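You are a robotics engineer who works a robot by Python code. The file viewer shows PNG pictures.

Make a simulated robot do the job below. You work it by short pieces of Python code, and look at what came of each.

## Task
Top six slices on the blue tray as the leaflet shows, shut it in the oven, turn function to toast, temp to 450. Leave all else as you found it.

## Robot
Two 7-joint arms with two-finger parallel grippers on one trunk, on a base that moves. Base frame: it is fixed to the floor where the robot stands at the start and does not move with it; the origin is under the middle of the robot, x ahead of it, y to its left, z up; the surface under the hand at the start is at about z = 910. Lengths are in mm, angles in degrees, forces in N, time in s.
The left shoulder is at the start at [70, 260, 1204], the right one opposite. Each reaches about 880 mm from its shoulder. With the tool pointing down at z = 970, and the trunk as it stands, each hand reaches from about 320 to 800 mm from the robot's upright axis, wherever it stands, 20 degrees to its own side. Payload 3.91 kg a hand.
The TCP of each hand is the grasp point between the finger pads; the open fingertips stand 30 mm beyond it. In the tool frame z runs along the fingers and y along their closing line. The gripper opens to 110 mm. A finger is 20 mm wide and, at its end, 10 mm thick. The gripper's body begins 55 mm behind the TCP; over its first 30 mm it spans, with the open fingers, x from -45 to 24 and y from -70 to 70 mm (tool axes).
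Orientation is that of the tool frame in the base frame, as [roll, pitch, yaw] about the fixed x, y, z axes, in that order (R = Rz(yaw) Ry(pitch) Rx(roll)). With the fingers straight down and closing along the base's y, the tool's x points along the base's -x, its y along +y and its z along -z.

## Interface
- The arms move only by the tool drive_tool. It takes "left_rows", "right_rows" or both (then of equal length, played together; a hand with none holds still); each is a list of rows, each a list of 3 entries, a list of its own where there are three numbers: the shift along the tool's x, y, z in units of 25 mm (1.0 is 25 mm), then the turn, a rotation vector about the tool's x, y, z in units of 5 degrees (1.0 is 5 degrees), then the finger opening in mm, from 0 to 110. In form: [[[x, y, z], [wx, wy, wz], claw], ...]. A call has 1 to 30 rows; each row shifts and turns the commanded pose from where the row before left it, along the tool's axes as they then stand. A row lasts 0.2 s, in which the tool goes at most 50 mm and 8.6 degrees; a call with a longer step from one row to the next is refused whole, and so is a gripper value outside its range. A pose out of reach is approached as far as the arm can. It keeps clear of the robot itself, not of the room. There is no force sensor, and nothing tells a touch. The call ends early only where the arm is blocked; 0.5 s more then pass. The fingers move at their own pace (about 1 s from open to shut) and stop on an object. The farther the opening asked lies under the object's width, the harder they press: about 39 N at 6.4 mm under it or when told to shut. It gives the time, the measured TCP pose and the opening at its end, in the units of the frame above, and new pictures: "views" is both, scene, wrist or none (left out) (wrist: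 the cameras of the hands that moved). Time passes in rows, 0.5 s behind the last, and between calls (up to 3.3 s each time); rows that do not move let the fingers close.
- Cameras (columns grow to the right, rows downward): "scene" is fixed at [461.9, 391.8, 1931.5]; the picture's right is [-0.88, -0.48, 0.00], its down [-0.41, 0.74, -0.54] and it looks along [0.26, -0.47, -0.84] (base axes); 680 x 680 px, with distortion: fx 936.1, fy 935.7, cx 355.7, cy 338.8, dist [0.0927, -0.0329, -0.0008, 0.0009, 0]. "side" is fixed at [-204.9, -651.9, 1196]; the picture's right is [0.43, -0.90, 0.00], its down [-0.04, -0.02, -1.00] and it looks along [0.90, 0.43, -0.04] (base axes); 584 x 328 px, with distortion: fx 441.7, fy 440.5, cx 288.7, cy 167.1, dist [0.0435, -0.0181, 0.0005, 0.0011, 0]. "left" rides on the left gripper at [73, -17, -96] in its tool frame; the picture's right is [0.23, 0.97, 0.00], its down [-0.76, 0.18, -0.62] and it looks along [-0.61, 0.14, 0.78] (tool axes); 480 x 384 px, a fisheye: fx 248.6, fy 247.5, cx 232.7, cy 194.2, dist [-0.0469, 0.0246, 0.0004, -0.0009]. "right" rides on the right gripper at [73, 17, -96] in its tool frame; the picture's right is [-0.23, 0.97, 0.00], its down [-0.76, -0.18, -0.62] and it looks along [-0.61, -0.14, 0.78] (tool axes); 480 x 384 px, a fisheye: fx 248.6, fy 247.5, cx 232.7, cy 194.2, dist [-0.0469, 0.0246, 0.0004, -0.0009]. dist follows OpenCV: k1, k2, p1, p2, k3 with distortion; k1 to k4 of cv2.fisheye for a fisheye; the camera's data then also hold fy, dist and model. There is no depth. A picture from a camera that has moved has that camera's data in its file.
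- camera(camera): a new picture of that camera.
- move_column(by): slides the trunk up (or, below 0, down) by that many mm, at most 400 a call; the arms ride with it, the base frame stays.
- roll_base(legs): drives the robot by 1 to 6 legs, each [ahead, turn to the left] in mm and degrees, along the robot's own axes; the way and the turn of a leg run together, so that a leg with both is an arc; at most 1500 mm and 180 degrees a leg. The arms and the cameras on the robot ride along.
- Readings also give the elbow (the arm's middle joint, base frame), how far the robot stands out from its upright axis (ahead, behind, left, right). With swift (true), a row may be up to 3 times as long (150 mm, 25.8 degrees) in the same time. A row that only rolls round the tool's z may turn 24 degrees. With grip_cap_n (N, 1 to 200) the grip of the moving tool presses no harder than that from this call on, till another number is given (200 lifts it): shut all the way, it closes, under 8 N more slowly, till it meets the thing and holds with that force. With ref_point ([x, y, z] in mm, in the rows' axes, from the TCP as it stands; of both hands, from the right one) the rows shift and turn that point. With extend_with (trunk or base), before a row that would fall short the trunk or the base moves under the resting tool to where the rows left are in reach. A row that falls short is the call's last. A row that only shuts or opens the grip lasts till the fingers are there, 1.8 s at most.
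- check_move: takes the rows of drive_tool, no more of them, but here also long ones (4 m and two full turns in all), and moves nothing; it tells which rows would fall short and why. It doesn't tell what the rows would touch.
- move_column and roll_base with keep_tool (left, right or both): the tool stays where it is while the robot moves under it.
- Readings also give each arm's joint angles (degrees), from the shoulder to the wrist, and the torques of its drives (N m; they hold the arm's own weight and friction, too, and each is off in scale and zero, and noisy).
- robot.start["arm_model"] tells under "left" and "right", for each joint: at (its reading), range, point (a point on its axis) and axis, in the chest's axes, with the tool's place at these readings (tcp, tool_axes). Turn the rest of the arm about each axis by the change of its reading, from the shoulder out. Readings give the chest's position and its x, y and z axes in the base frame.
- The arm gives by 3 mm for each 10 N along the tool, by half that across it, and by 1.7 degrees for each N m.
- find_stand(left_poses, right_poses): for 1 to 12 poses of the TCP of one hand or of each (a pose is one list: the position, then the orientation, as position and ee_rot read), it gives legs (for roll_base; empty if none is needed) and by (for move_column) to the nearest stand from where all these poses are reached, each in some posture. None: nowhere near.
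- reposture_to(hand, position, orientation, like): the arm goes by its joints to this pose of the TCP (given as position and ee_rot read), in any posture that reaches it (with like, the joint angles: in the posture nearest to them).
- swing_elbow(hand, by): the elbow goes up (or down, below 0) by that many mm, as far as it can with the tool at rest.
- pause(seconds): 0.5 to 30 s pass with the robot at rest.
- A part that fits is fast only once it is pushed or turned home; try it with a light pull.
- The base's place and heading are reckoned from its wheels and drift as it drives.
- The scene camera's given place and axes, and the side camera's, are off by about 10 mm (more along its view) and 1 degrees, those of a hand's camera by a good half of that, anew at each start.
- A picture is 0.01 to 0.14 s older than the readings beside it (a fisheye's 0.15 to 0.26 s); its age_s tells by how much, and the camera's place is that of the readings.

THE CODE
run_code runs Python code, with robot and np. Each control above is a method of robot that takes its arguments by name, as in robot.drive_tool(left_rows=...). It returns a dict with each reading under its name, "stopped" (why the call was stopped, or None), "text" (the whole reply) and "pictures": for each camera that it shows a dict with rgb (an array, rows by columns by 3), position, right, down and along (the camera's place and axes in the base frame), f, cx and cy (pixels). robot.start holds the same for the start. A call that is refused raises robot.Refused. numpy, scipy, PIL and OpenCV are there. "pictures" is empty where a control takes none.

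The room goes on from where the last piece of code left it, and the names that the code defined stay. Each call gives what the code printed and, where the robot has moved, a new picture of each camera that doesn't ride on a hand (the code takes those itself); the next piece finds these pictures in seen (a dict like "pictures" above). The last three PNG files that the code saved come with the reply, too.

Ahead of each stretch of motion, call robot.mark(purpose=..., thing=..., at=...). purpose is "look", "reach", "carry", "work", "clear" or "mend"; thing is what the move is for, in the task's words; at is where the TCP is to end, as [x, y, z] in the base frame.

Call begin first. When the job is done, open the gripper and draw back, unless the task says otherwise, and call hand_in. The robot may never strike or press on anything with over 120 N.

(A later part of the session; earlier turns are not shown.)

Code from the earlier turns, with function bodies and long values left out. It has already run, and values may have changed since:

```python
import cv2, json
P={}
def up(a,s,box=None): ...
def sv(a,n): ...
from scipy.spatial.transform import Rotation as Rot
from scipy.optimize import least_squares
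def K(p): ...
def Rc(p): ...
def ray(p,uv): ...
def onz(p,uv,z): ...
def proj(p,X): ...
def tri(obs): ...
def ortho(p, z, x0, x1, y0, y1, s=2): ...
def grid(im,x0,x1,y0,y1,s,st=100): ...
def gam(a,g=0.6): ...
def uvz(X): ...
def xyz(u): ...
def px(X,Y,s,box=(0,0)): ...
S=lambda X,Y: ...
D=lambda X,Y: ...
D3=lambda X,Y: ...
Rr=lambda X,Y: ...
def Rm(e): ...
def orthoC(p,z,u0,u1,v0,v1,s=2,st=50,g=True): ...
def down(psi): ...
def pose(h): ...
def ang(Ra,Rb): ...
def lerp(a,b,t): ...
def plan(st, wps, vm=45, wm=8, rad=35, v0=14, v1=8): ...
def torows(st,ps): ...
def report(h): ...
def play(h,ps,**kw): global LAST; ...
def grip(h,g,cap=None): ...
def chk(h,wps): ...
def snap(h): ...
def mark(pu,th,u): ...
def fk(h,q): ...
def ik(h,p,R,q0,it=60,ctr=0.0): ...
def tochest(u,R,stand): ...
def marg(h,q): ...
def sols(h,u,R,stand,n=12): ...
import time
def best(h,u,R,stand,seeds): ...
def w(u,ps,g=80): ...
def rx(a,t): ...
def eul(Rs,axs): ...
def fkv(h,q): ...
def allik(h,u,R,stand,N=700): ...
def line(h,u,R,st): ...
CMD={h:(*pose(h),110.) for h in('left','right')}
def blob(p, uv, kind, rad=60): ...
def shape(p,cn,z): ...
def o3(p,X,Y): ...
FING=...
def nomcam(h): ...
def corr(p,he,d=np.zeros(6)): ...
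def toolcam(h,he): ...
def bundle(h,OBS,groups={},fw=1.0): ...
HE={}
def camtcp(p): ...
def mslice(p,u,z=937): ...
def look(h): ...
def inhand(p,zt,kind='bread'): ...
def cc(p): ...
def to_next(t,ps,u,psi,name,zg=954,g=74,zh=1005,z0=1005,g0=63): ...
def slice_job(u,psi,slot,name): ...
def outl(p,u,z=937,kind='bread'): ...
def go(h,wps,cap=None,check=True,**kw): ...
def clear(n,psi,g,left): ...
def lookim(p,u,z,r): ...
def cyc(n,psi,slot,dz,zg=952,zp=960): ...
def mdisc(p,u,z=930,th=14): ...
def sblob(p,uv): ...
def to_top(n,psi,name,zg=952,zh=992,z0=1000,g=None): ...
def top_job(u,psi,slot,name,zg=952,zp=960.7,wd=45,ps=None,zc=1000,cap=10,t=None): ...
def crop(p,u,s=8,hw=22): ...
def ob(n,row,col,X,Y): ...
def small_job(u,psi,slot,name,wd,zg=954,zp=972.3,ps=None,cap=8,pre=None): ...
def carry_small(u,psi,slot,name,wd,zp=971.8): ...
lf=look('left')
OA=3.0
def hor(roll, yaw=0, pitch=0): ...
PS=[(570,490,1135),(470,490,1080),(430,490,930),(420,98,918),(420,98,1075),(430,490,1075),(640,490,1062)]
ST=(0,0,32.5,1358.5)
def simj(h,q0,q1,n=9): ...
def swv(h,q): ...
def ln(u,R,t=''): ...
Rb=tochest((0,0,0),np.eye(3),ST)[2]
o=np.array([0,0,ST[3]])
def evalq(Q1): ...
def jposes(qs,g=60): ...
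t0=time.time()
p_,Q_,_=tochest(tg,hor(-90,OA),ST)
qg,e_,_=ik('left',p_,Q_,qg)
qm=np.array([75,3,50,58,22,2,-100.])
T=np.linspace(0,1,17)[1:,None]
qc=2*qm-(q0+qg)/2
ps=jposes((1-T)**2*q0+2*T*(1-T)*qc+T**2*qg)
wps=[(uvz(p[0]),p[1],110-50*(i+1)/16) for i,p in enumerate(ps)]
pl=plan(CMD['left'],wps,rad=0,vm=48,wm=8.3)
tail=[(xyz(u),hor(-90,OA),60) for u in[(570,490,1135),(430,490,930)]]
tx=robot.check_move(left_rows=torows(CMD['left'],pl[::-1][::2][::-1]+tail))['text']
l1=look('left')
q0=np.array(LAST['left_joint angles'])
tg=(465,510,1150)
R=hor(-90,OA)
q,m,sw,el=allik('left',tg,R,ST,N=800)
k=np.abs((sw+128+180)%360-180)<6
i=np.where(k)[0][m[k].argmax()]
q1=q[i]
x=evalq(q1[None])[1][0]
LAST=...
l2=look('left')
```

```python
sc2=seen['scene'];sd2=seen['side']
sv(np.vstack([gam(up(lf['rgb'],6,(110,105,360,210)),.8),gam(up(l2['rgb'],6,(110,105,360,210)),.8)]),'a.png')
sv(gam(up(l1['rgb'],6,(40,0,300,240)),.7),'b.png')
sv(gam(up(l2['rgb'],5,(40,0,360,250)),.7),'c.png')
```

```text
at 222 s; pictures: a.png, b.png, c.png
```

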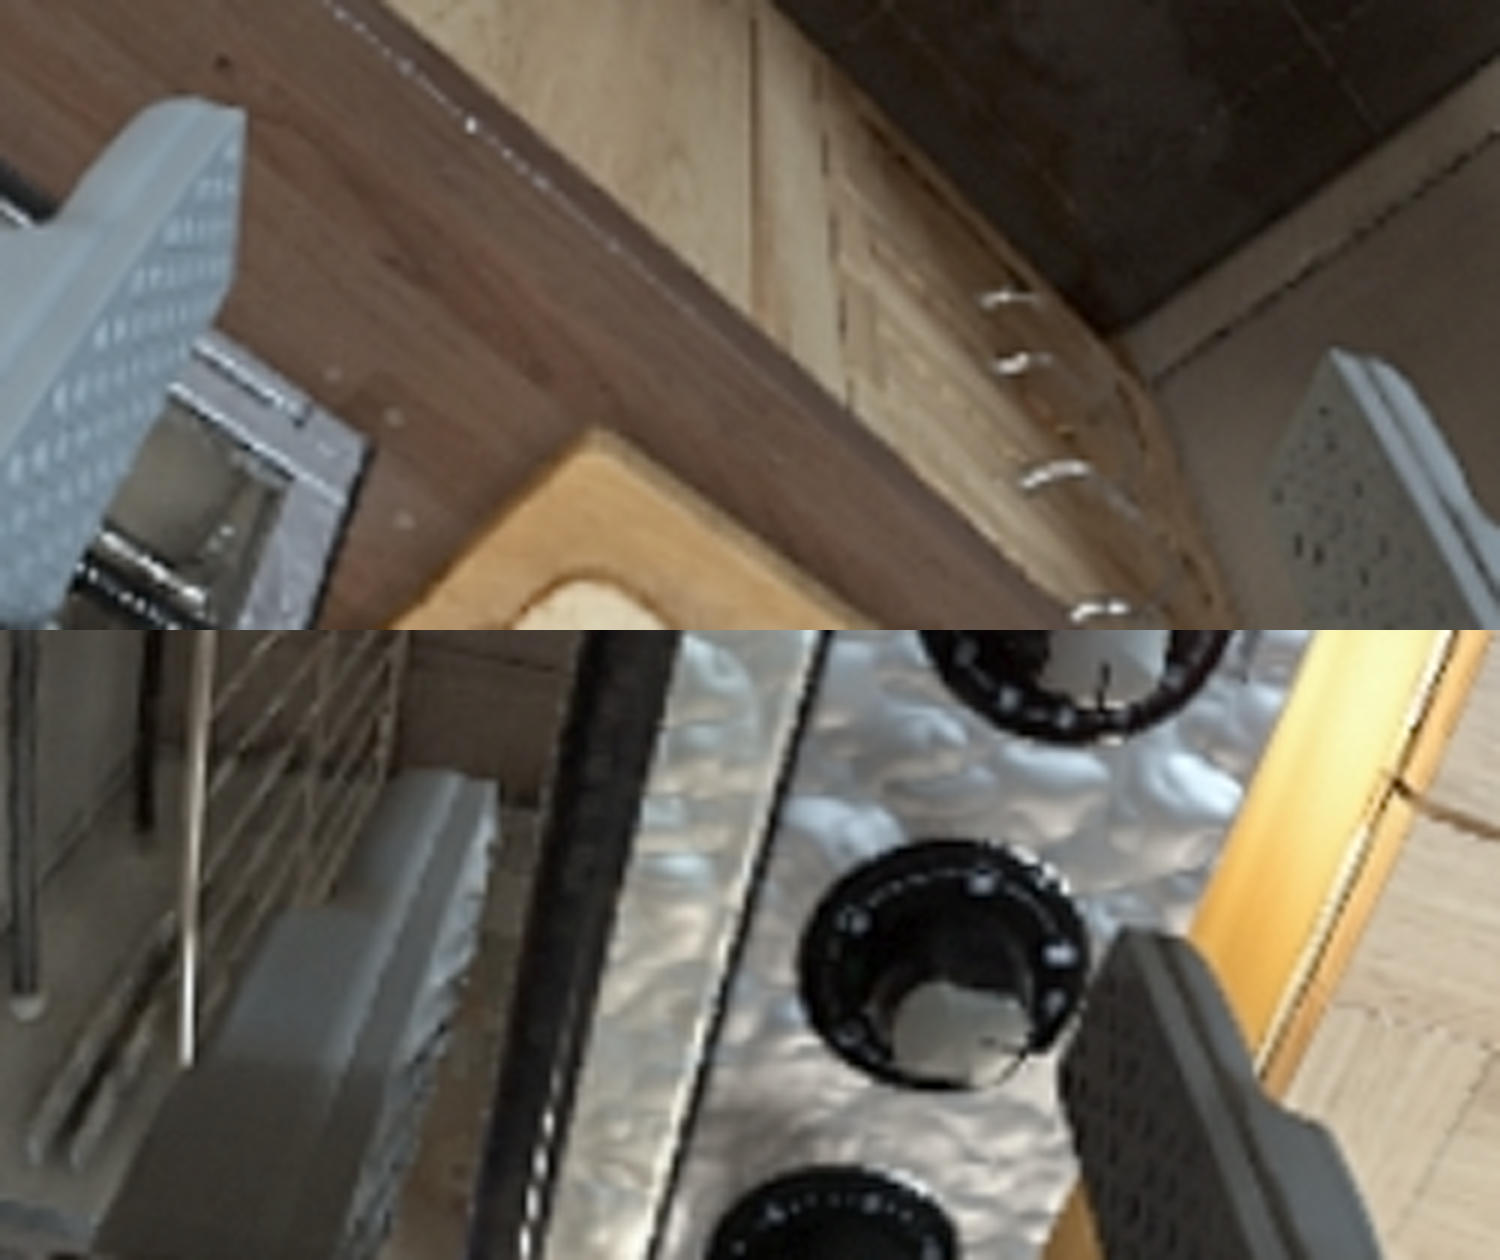

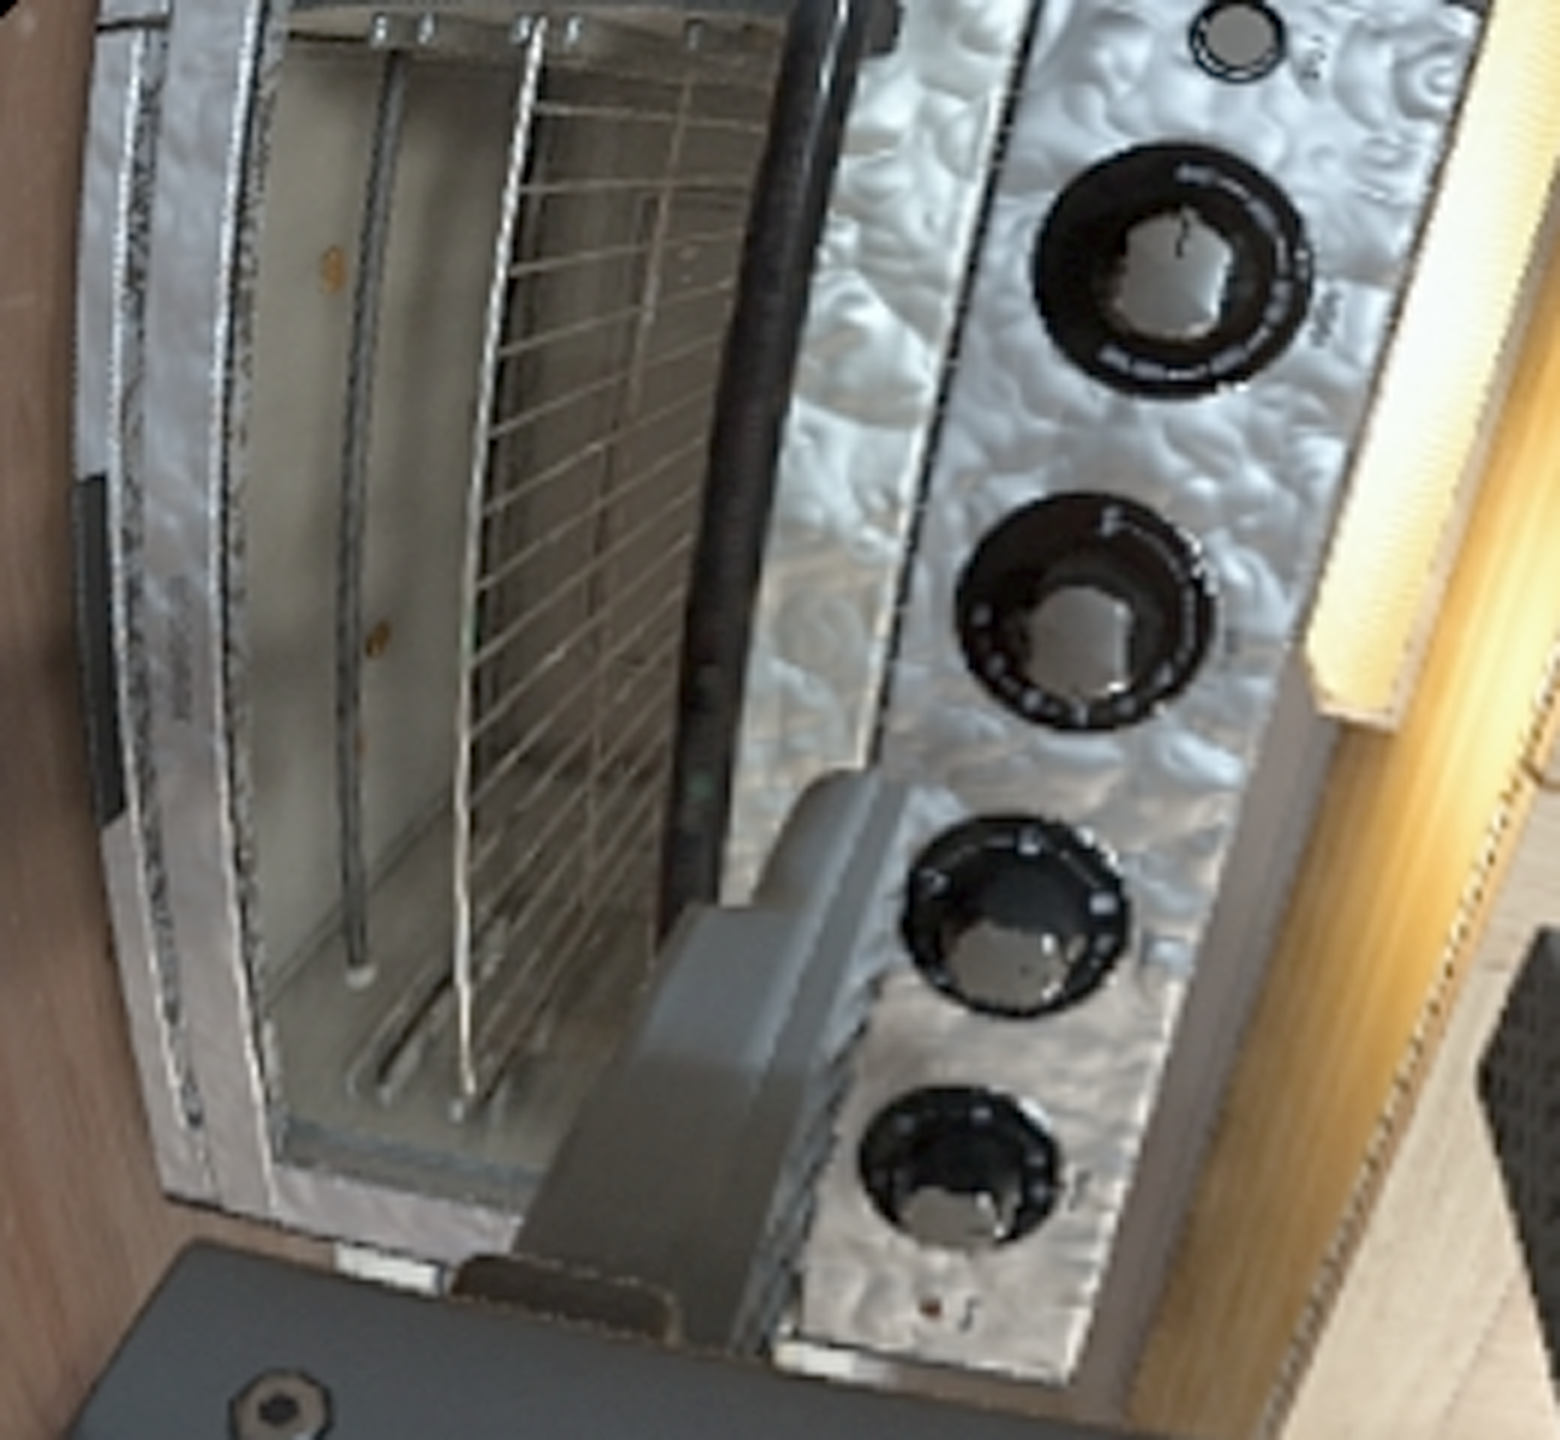

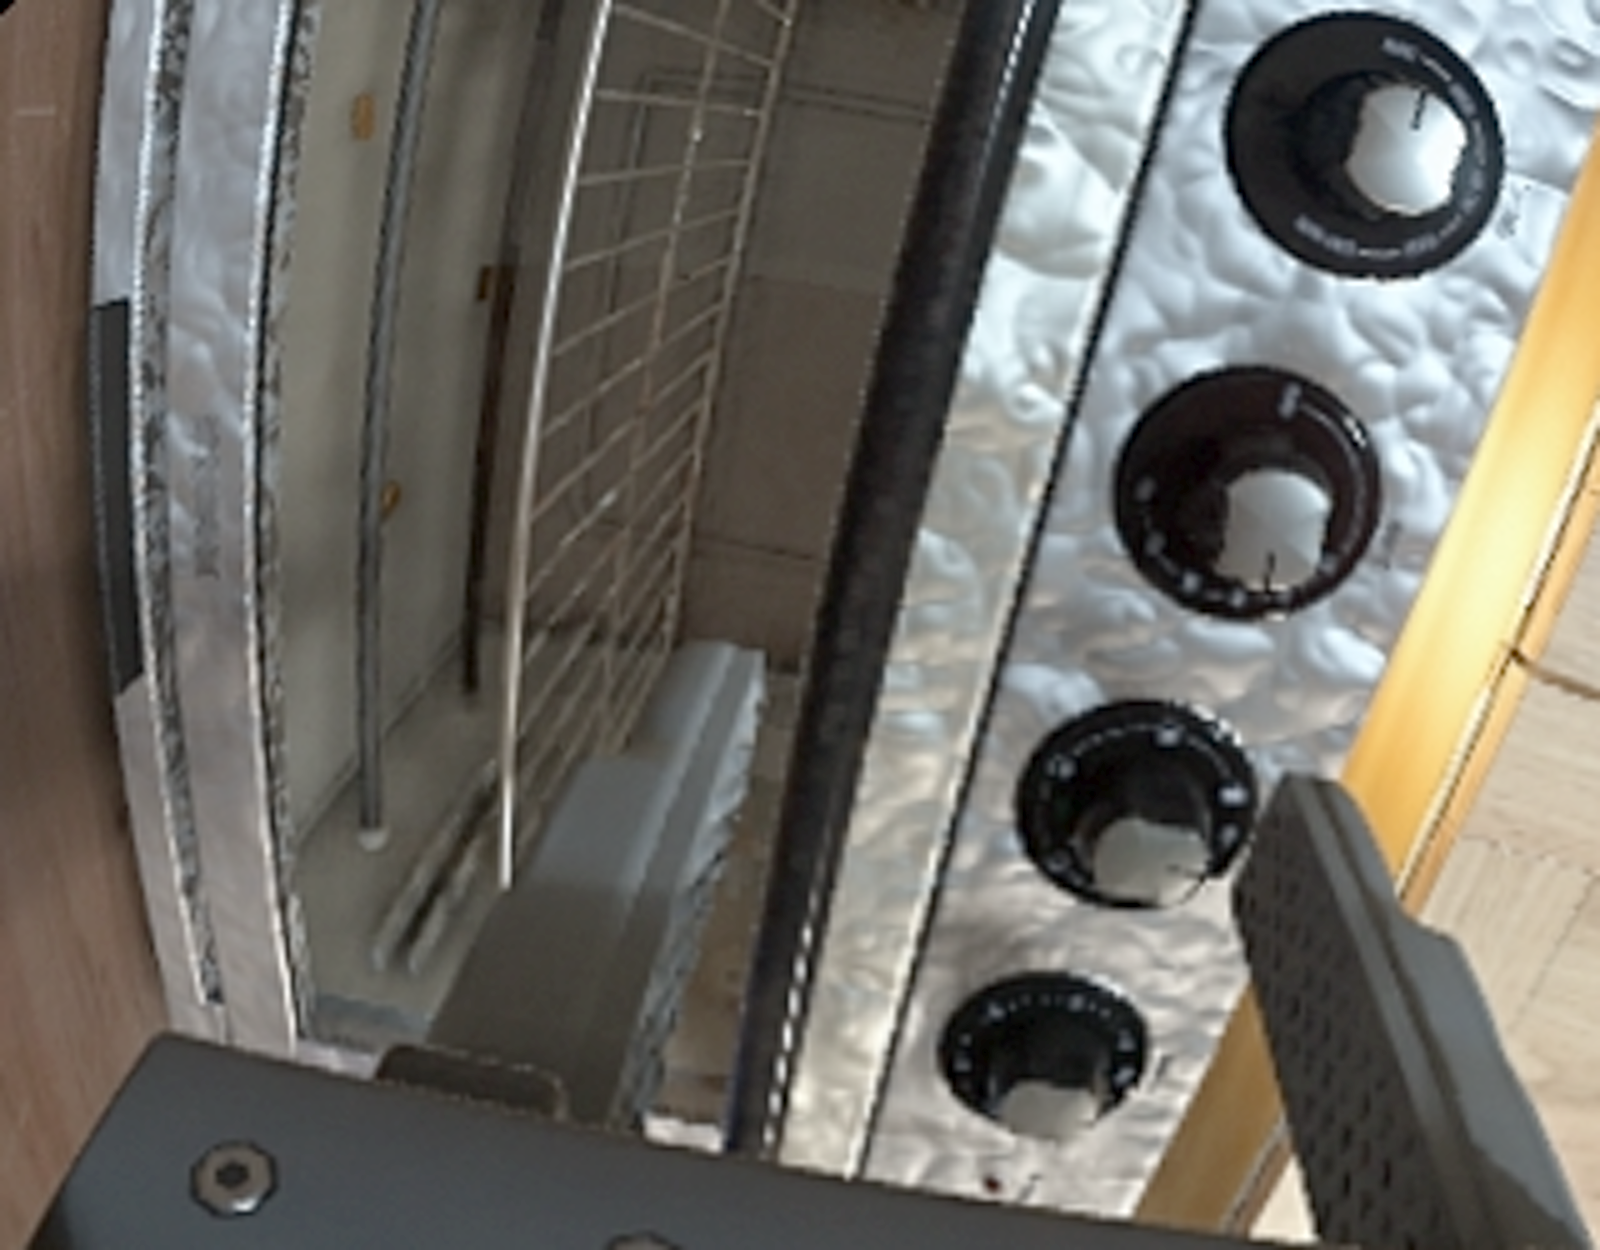

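```python
HE['left']=np.zeros(6)
def base(p):
    h=p['hand'];k=HE[h];HE[h]=np.zeros(6);q=cc(p);HE[h]=k;q['kind']=h;return q
CAM=dict(l1=base(l1),l2=base(l2),lf=base(lf),sc=dict(P['scene'],kind='scene'),sd=dict(P['side'],kind='side'))
L1=lambda X,Y:('l1',px(X,Y,6,(40,0)));L2=lambda X,Y:('l2',px(X,Y,5,(40,0)));LF=lambda X,Y:('lf',px(X,Y,3))
S=lambda X,Y:('sc',px(X,Y,4,(0,220)));D=lambda X,Y:('sd',px(X,Y,8,(150,110)))
OB=dict(d1=[L1(1173,270),L2(1364,144),S(235,857)],d2=[L1(1086,610),L2(1248,491),S(596,681)],d3=[L1(1016,916),L2(1136,803),S(931,514)],d4=[L1(958,1168),L2(1043,1050),S(1246,359),D(578,250)],
 k1=[L1(1174,277),L2(1407,150),S(278,940),D(222,252)],k2=[L1(1080,640),L2(1275,528),S(642,760),D(312,248)],k3=[L1(1010,967),L2(1150,862),S(978,590),D(408,245)],k4=[L1(955,1217),L2(1049,1114),S(1298,430),D(520,240)],
 lamp=[L1(930,1308),L2(991,1184),S(1449,263),D(657,250)],cbl=[L1(106,472),L2(128,298),S(748,1180)],cbr=[L1(127,807),L2(142,676),S(1064,1007)],
 br=[L1(165,1197),S(1503,770),LF(178,291),D(697,1172)],bl=[S(222,1468),LF(512,538),D(198,955)],tr=[L1(1068,1382),S(1530,90),D(700,92)],rackL=[L1(538,28),S(200,1143),D(322,678)],rackR=[L1(470,1100),S(1325,545)],
 st1=[L1(333,270),L2(363,115)],st2=[L1(377,638),L2(390,497)],heat=[L1(358,977),L2(373,840)],hR=[S(1528,538),D(548,503),LF(52,366)],hL=[S(148,1260),D(120,452)],
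 doorTR=[S(1522,328),D(692,398),L1(790,1330)],doorBR=[S(1508,728),D(692,1090),L1(208,1203)],doorBL=[S(190,1412),LF(505,560)])
KN=[((680.5,190.5,944),[LF(78,279),('sc',(428,342))]),((605.5,191,948),[LF(105,209),('sc',(460.5,386))]),((681.5,96.5,951),[('sc',(492,309))]),((604.3,8,951),[('sc',(586,326))]),((680,8,948),[('sc',(551,285))]),
 ((495,43.1,907.5),[('sc',(611.3,423.5)),D(600,1594)]),((474.3,79.5,907.5),[('sc',(597,452)),D(447,1559)])]
for p,up_,dn_,s_ in((l1,(118.5,121),(118.5,150),(219,574)),(l2,(152,147),(152,175.5),(232,503))):
    t,R=p['cmd'][:2];KN+=[(uvz(t+R@[0,34,30]),[('sd',up_),('sc',s_)]),(uvz(t+R@[0,-34,30]),[('sd',dn_)])]
print(uvz(l1['cmd'][1][:,1]))
FING['left']=[(110,[px(245,109,6,(110,105)),px(231,288,6,(110,105)),px(1331,350,6,(110,105)),px(1265,483,6,(110,105))]),(60.4,[px(496,783-630,6,(110,105)),px(488,945-630,6,(110,105)),px(1118,928-630,6,(110,105)),px(1057,1075-630,6,(110,105))])]
def bundle2():
    names=list(OB);cn=list(CAM);X0=np.array([tri([(CAM[c],uv) for c,uv in OB[n]])[0] for n in names])
    def cams(x): return {c:corr(CAM[c],x[:6] if CAM[c]['kind']=='left' else np.zeros(6),x[6+6*i:12+6*i]) for i,c in enumerate(cn)}
    nc=6+6*len(cn)
    def f(x):
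        cs=cams(x);X=x[nc:].reshape(-1,3);r=[x[:3]/6,x[3:6]/.7]
        for i,c in enumerate(cn): r.append(x[6+6*i:12+6*i]/([.7,.7,.7,.12,.12,.12] if CAM[c]['kind']=='left' else [10,10,20,1,1,1]))
        for n,Xi in zip(names,X):
            for c,uv in OB[n]: r.append((proj(cs[c],Xi)-uv)/.6)
        for u,L in KN:
            for c,uv in L: r.append((proj(cs[c],xyz(u))-uv)/1.2)
        tc=toolcam('left',x[:6])
        for g,uv in FING['left']: r.append(((proj(tc,[[9.15,-g/2,30],[-9.15,-g/2,30],[9.15,g/2,30],[-9.15,g/2,30]])-np.array(uv))/.8).ravel())
        return np.concatenate(r)
    s=least_squares(f,np.r_[np.zeros(nc),X0.ravel()],loss='soft_l1');x=s.x;cs=cams(x)
    print('cost',s.cost,len(s.fun),x[:nc].reshape(-1,6),toolcam('left',x[:6])['position'],'fing',s.fun[-16:]*.8)
    X={n:uvz(v) for n,v in zip(names,x[nc:].reshape(-1,3))}
    for n in names: print(n,X[n],[(c,round(float(np.linalg.norm(proj(cs[c],xyz(X[n]))-uv)),1)) for c,uv in OB[n]])
    print([[(c,round(float(np.linalg.norm(proj(cs[c],xyz(u))-uv)),1)) for c,uv in L] for u,L in KN])
    return x[:6],cs,X
HE['left'],CS,OX=bundle2()
```

```text
[ 0. -0.  1.]
cost 52.551837101486015 232 [[-5.2  3.6  3.2  0.3 -0.  -0.6]
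 [ 1.4 -0.8 -0.6  0.6  0.3 -0. ]
 [-0.3  0.8 -0.4 -0.1 -0.  -0. ]
 [-0.1 -0.1 -0.   0.  -0.  -0. ]
 [ 3.8 13.  22.3  0.6  0.5 -0.2]
 [ 5.5  9.6 14.1  0.1 -0.3 -0.7]] [ 67.1 -21.  -95.7] fing [ 0.6  0.2  0.7 -2.  -0.3  0.3 -0.9  1.   1.3  0.3 -2.2  0.9 -0.1 -0.7
 -0.4 -0.6]
d1 [ 614.5  611.9 1200.7] [('l1', 0.4), ('l2', 0.2), ('sc', 0.3)]
d2 [ 618.5  531.  1200.9] [('l1', 0.2), ('l2', 0.2), ('sc', 0.1)]
d3 [ 623.3  450.  1201.2] [('l1', 0.2), ('l2', 0.6), ('sc', 0.3)]
d4 [ 627.8  369.  1201. ] [('l1', 0.4), ('l2', 0.7), ('sc', 0.2), ('sd', 0.2)]
k1 [ 591.3  610.3 1201.6] [('l1', 0.5), ('l2', 0.3), ('sc', 0.4), ('sd', 0.4)]
k2 [ 595.4  529.5 1201.5] [('l1', 0.4), ('l2', 0.3), ('sc', 0.2), ('sd', 1.0)]
k3 [ 599.8  448.7 1202. ] [('l1', 0.6), ('l2', 0.2), ('sc', 0.5), ('sd', 1.0)]
k4 [ 604.5  367.7 1202. ] [('l1', 0.8), ('l2', 0.0), ('sc', 0.5), ('sd', 1.5)]
lamp [ 629.8  314.5 1200.7] [('l1', 0.2), ('l2', 0.1), ('sc', 0.1), ('sd', 0.3)]
cbl [611.4 537.2 947.7] [('l1', 0.2), ('l2', 0.3), ('sc', 0.2)]
cbr [616.5 440.2 948.3] [('l1', 0.6), ('l2', 0.3), ('sc', 0.0)]
br [632.5 289.9 929.2] [('l1', 0.8), ('sc', 0.2), ('lf', 1.1), ('sd', 0.3)]
bl [610.5 686.5 931.5] [('sc', 0.1), ('lf', 0.5), ('sd', 0.8)]
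tr [ 633.3  292.3 1247.5] [('l1', 0.4), ('sc', 0.2), ('sd', 0.3)]
rackL [ 642.9  652.9 1040. ] [('l1', 0.8), ('sc', 0.5), ('sd', 0.7)]
rackR [ 665.   331.1 1040.2] [('l1', 0.1), ('sc', 0.1)]
st1 [727.2 582.3 946.4] [('l1', 0.0), ('l2', 0.0)]
st2 [770.2 445.7 953.6] [('l1', 0.1), ('l2', 0.0)]
heat [714.8 337.9 974.5] [('l1', 0.1), ('l2', 0.1)]
hR [ 594.1  310.8 1127.3] [('sc', 0.1), ('sd', 0.5), ('lf', 0.6)]
hL [ 574.7  663.4 1127.9] [('sc', 0.2), ('sd', 1.2)]
doorTR [ 631.2  292.7 1158.4] [('sc', 0.1), ('sd', 0.4), ('l1', 0.3)]
doorBR [632.7 289.4 952.7] [('sc', 0.5), ('sd', 0.7), ('l1', 1.7)]
doorBL [615.6 685.8 960.4] [('sc', 0.2), ('lf', 0.7)]
[[('lf', 1.1), ('sc', 0.6)], [('lf', 2.1), ('sc', 1.4)], [('sc', 0.6)], [('sc', 2.0)], [('sc', 1.5)], [('sc', 0.7), ('sd', 0.1)], [('sc', 1.1), ('sd', 0.1)], [('sd', 0.1), ('sc', 3.4)], [('sd', 2.4)], [('sd', 0.2), ('sc', 2.6)], [('sd', 2.5)]]
at 222 s; pictures: none, as the robot has not moved
```

```python
OA=3.13;oa=np.radians(OA);OC=np.array([621.2,490.4,0]);OM=np.array([[np.cos(oa),-np.sin(oa),0],[np.sin(oa),np.cos(oa),0],[0,0,1]])
def ov(a): return np.array(a,float)@OM.T+OC     # oven (in, left, z) -> uvz
def vo(u): return (np.array(u,float)-OC)@OM
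for n in OX: print(n,vo(OX[n]),end='; ')
def front(p,a,b0,b1,z0,z1,s):
    bs=b1-np.arange(int((b1-b0)*s))/s;zs=z1-np.arange(int((z1-z0)*s))/s;ZZ,BB=np.meshgrid(zs,bs,indexing='ij')
    uv=proj(p,xyz(ov(np.c_[np.full(ZZ.size,a),BB.ravel(),ZZ.ravel()]))).reshape(*ZZ.shape,2).astype(np.float32)
    return cv2.remap(p['rgb'],uv[...,0],uv[...,1],cv2.INTER_CUBIC)
def withrgb(c,p): return dict(c,rgb=p['rgb'])
B_=(-220,220,900,1270)
sv(np.hstack([(0.75*gam(front(p,0,*B_,2),.7)+.25*grid(front(p,0,*B_,2),900,1270,-220,220,2,20)).astype(np.uint8) for p in (CS['l1'],CS['sc'])]),'a.png')
def avg(h,n=12):
    p=look(h);A_=[p['rgb'].astype(float)]+[robot.camera(camera=h)['pictures'][h]['rgb'].astype(float) for i in range(n-1)]
    p['rgb']=np.mean(A_,0).round().astype(np.uint8);return p
l2a=avg('left');scA=np.mean([robot.camera(camera='scene')['pictures']['scene']['rgb'] for i in range(12)],0).round().astype(np.uint8)
sv(np.vstack([gam(front(p,-1,5,160,1162,1242,9),.55) for p in (withrgb(CS['l2'],l2a),dict(CS['sc'],rgb=scA))]),'b.png')
im=up(l2a['rgb'],3)
for b in np.arange(-170,171,10):
    for dz in(-8,8):
        q=proj(cc(l2a),xyz(ov((-37,b,1127.6+dz))));cv2.circle(im,(int(q[0]*3+1),int(q[1]*3+1)),2,(255,0,0),-1)
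sv(im[:760,400:1000],'c.png')
```

```text
d1 [  -0.1  121.7 1200.7]; d2 [  -0.5   40.7 1200.9]; d3 [  -0.1  -40.4 1201.2]; d4 [  -0.1 -121.6 1201. ]; k1 [ -23.3  121.3 1201.6]; k2 [ -23.6   40.5 1201.5]; k3 [ -23.7  -40.4 1202. ]; k4 [ -23.4 -121.6 1202. ]; lamp [  -1.1 -176.1 1200.7]; cbl [ -7.2  47.2 947.7]; cbr [ -7.5 -49.9 948.3]; br [   0.4 -200.9  929.2]; bl [  0.  196.4 931.5]; tr [   1.3 -198.4 1247.5]; rackL [  30.6  161.1 1040. ]; rackR [  35.  -161.5 1040.2]; st1 [110.8  86.  946.4]; st2 [146.3 -52.8 953.6]; heat [  85.1 -157.4  974.5]; hR [ -36.8 -177.9 1127.3]; hL [ -37.   175.3 1127.9]; doorTR [  -0.8 -198.  1158.4]; doorBR [   0.5 -201.3  952.7]; doorBL [  5.1 195.5 960.4];   cam-tcp err [0.4 1.3 0.4] rot [-0.11, -0.04, 0.1]
at 222 s; pictures: a.png, b.png, c.png
```

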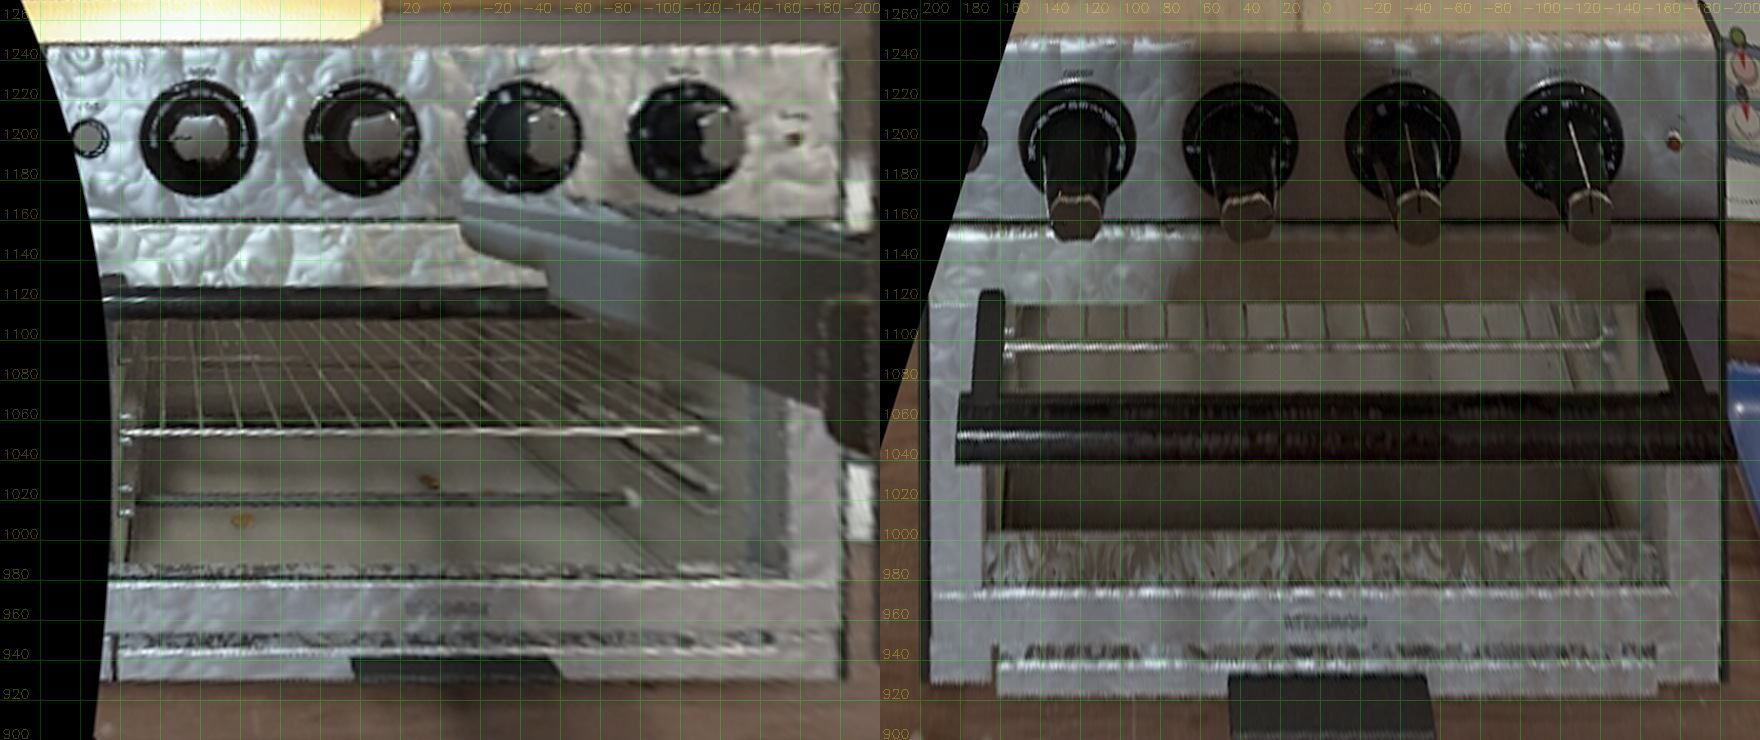

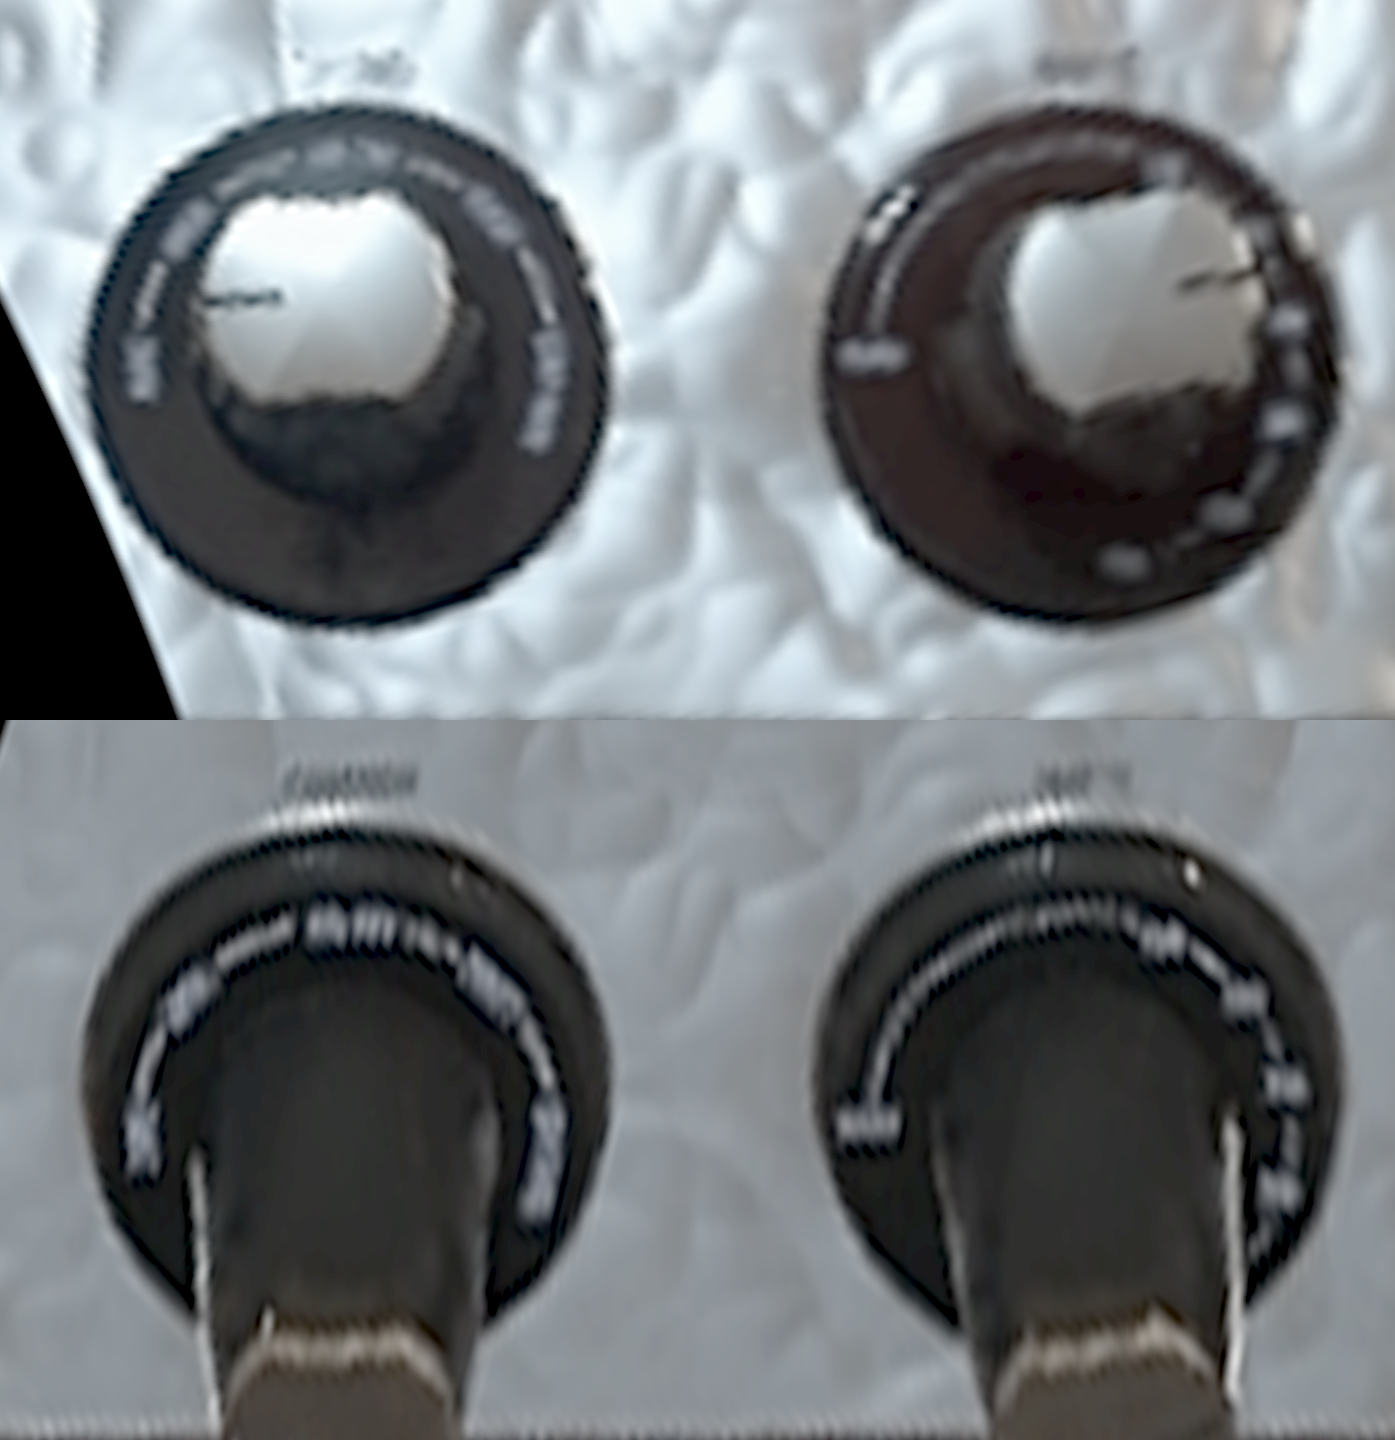

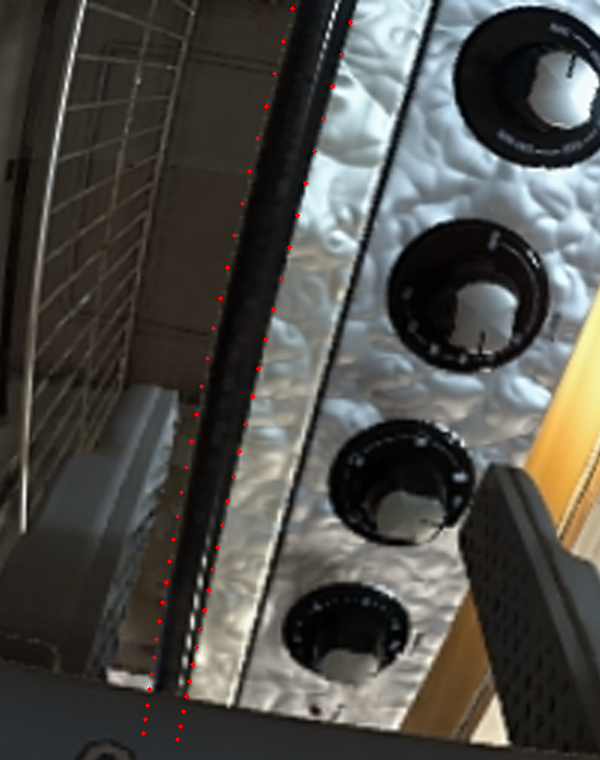

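```python
RH=hor(-90,OA);H0=np.array([-37,1127.8]);HG=np.array([8.,963.])
def bar(th,hg=None):
    hg=HG if hg is None else hg;t=np.radians(th);d=H0-hg
    return hg+[d[0]*np.cos(t)-d[1]*np.sin(t),d[0]*np.sin(t)+d[1]*np.cos(t)]
def hp(th,g=0,off=-14): b=bar(th);return (ov((b[0]+off,0,b[1])),RH,g)
print([bar(t) for t in(35,70,80,85,90)])
mark('reach','oven door handle',hp(0)[0])
go('left',[(ov((-100,0,1127.8)),RH,40),hp(0,40)],v1=6)
grip('left',0,cap=22);l3=look('left');sv(gam(up(l3['rgb'],2),.7),'a.png')
assert 9<LAST['left_grip_width']<18
mark('work','oven door',hp(85)[0])
go('left',[hp(t) for t in range(5,36,5)],rad=0,vm=16,v0=5,v1=8);print(LAST['left_joint torques'])
l4=look('left');sv(gam(up(l4['rgb'],2),.7),'b.png')
```

```text
[array([-123.4, 1072.2]), array([-162.3,  977.1]), array([-162.1,  947.3]), array([-160.1,  932.5]), array([-156.8,  918. ])]
left t 224.3 uvz [ 571.8  488.4 1127.9] err [1.5 0.8 0.1] 0.3deg grip 40.5 J [45.4, 24.2, -56.7, 81.2, 7.3, -12.7, -42.5] elb [  71.8  508.7 1125.7] stop None
left t 226.2 uvz [ 571.5  488.8 1127.5] err [ 1.2  1.2 -0.3] 0.2deg grip 15.7 J [45.2, 24.2, -56.7, 81.3, 7.5, -12.6, -42.5] elb [  72.6  511.8 1123. ] stop None
  cam-tcp err [0.2 1.8 2.1] rot [-0.03, -0.06, -0.22]
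left t 228.2 uvz [ 482.6  483.7 1075.6] err [-1.5  0.8  3.4] 0.7deg grip 15.7 J [33.2, 32.5, -56.8, 92.8, 14.7, -10.2, -46.2] elb [ -13.7  517.6 1094.4] stop None
[22.85, 4.41, 5.08, 4.06, 0.01, 0.04, -0.1]
  cam-tcp err [-1.7  2.   4.6] rot [0.04, -0.73, -0.07]
at 228 s; pictures: scene, side, a.png, b.png
```

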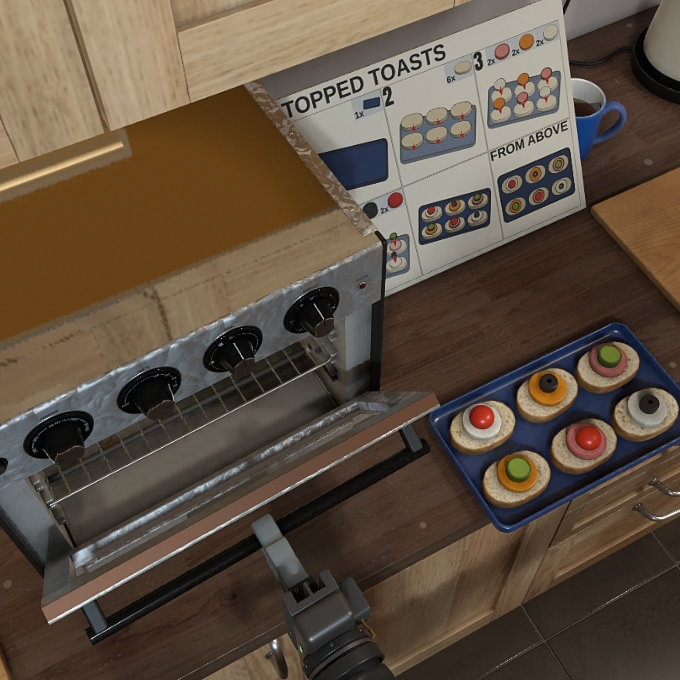

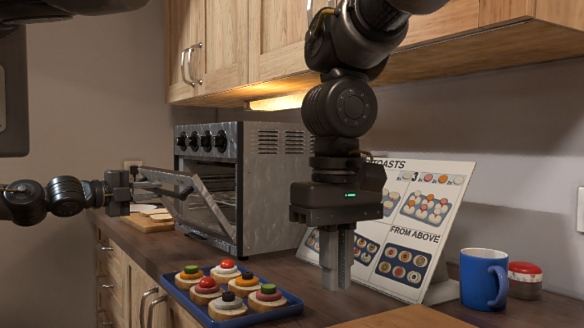

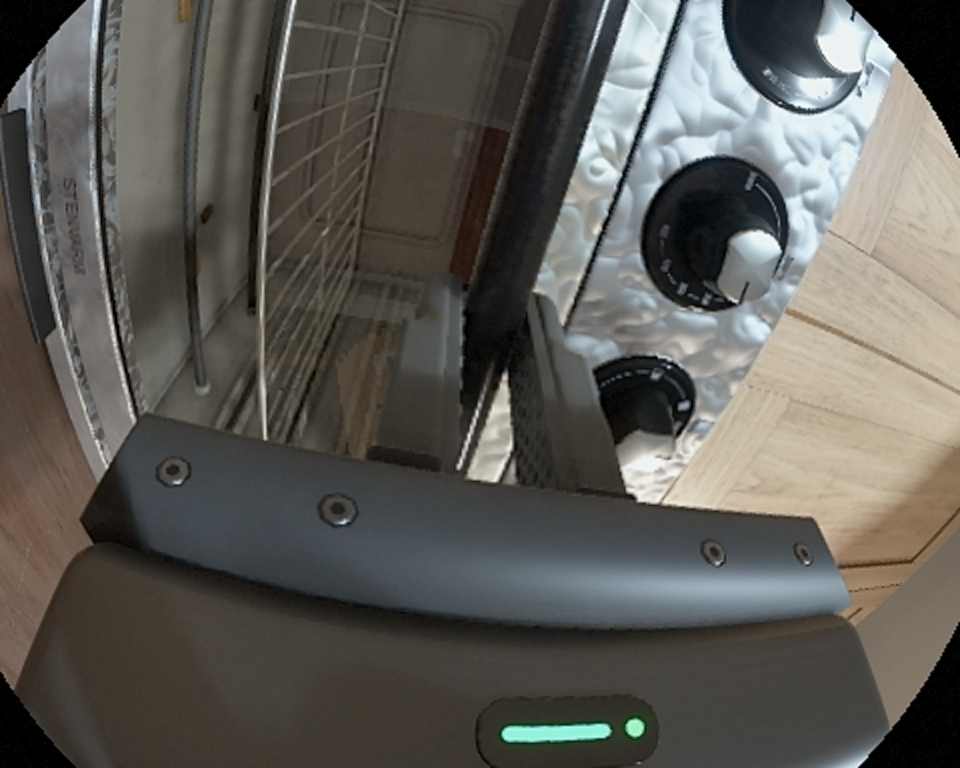

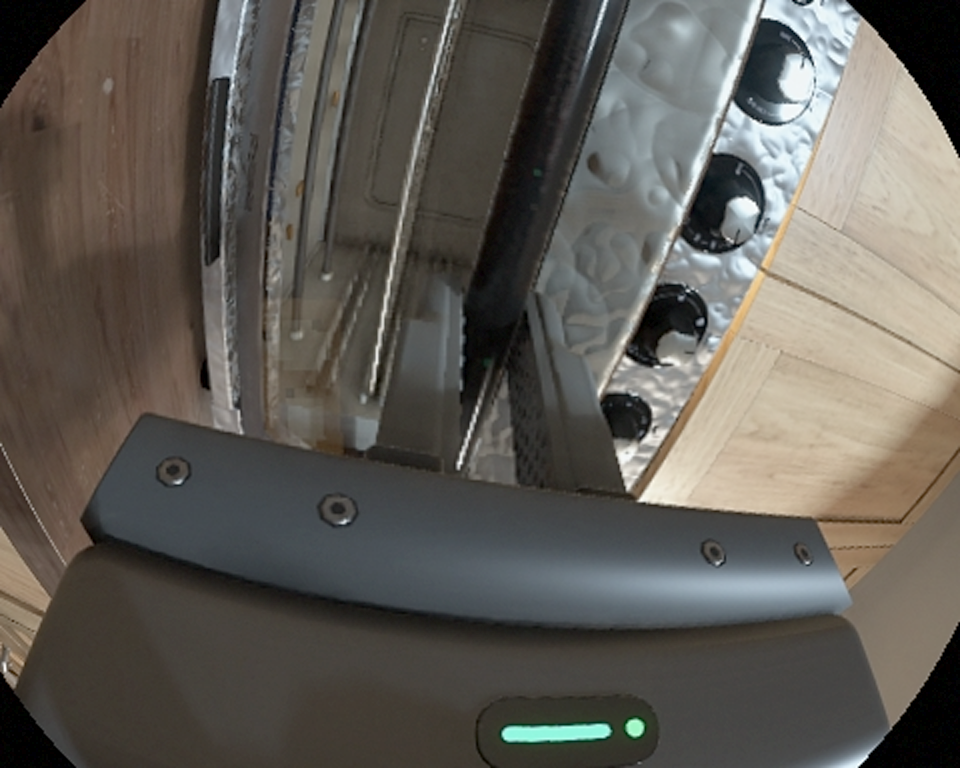

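```python
def onb(p,uv,b):
    o_=vo(uvz(p['position']));d=uvz(ray(p,uv)[0])@OM;return o_+d*(b-o_[1])/d[1]
s35=seen['scene']
sv(np.hstack([gam(up(s35['rgb'],8,(370,375,460,465)),.7),gam(up(s35['rgb'],8,(30,570,120,660)),.7)]),'a.png')
sv(np.hstack([gam(up(scA,8,(320,280,410,370)),.7),gam(up(scA,8,(0,470,90,560)),.7)]),'b.png')
sv(gam(up(seen['side']['rgb'],10,(120,140,260,270)),.7),'c.png')
```

```text
at 228 s; pictures: a.png, b.png, c.png
```

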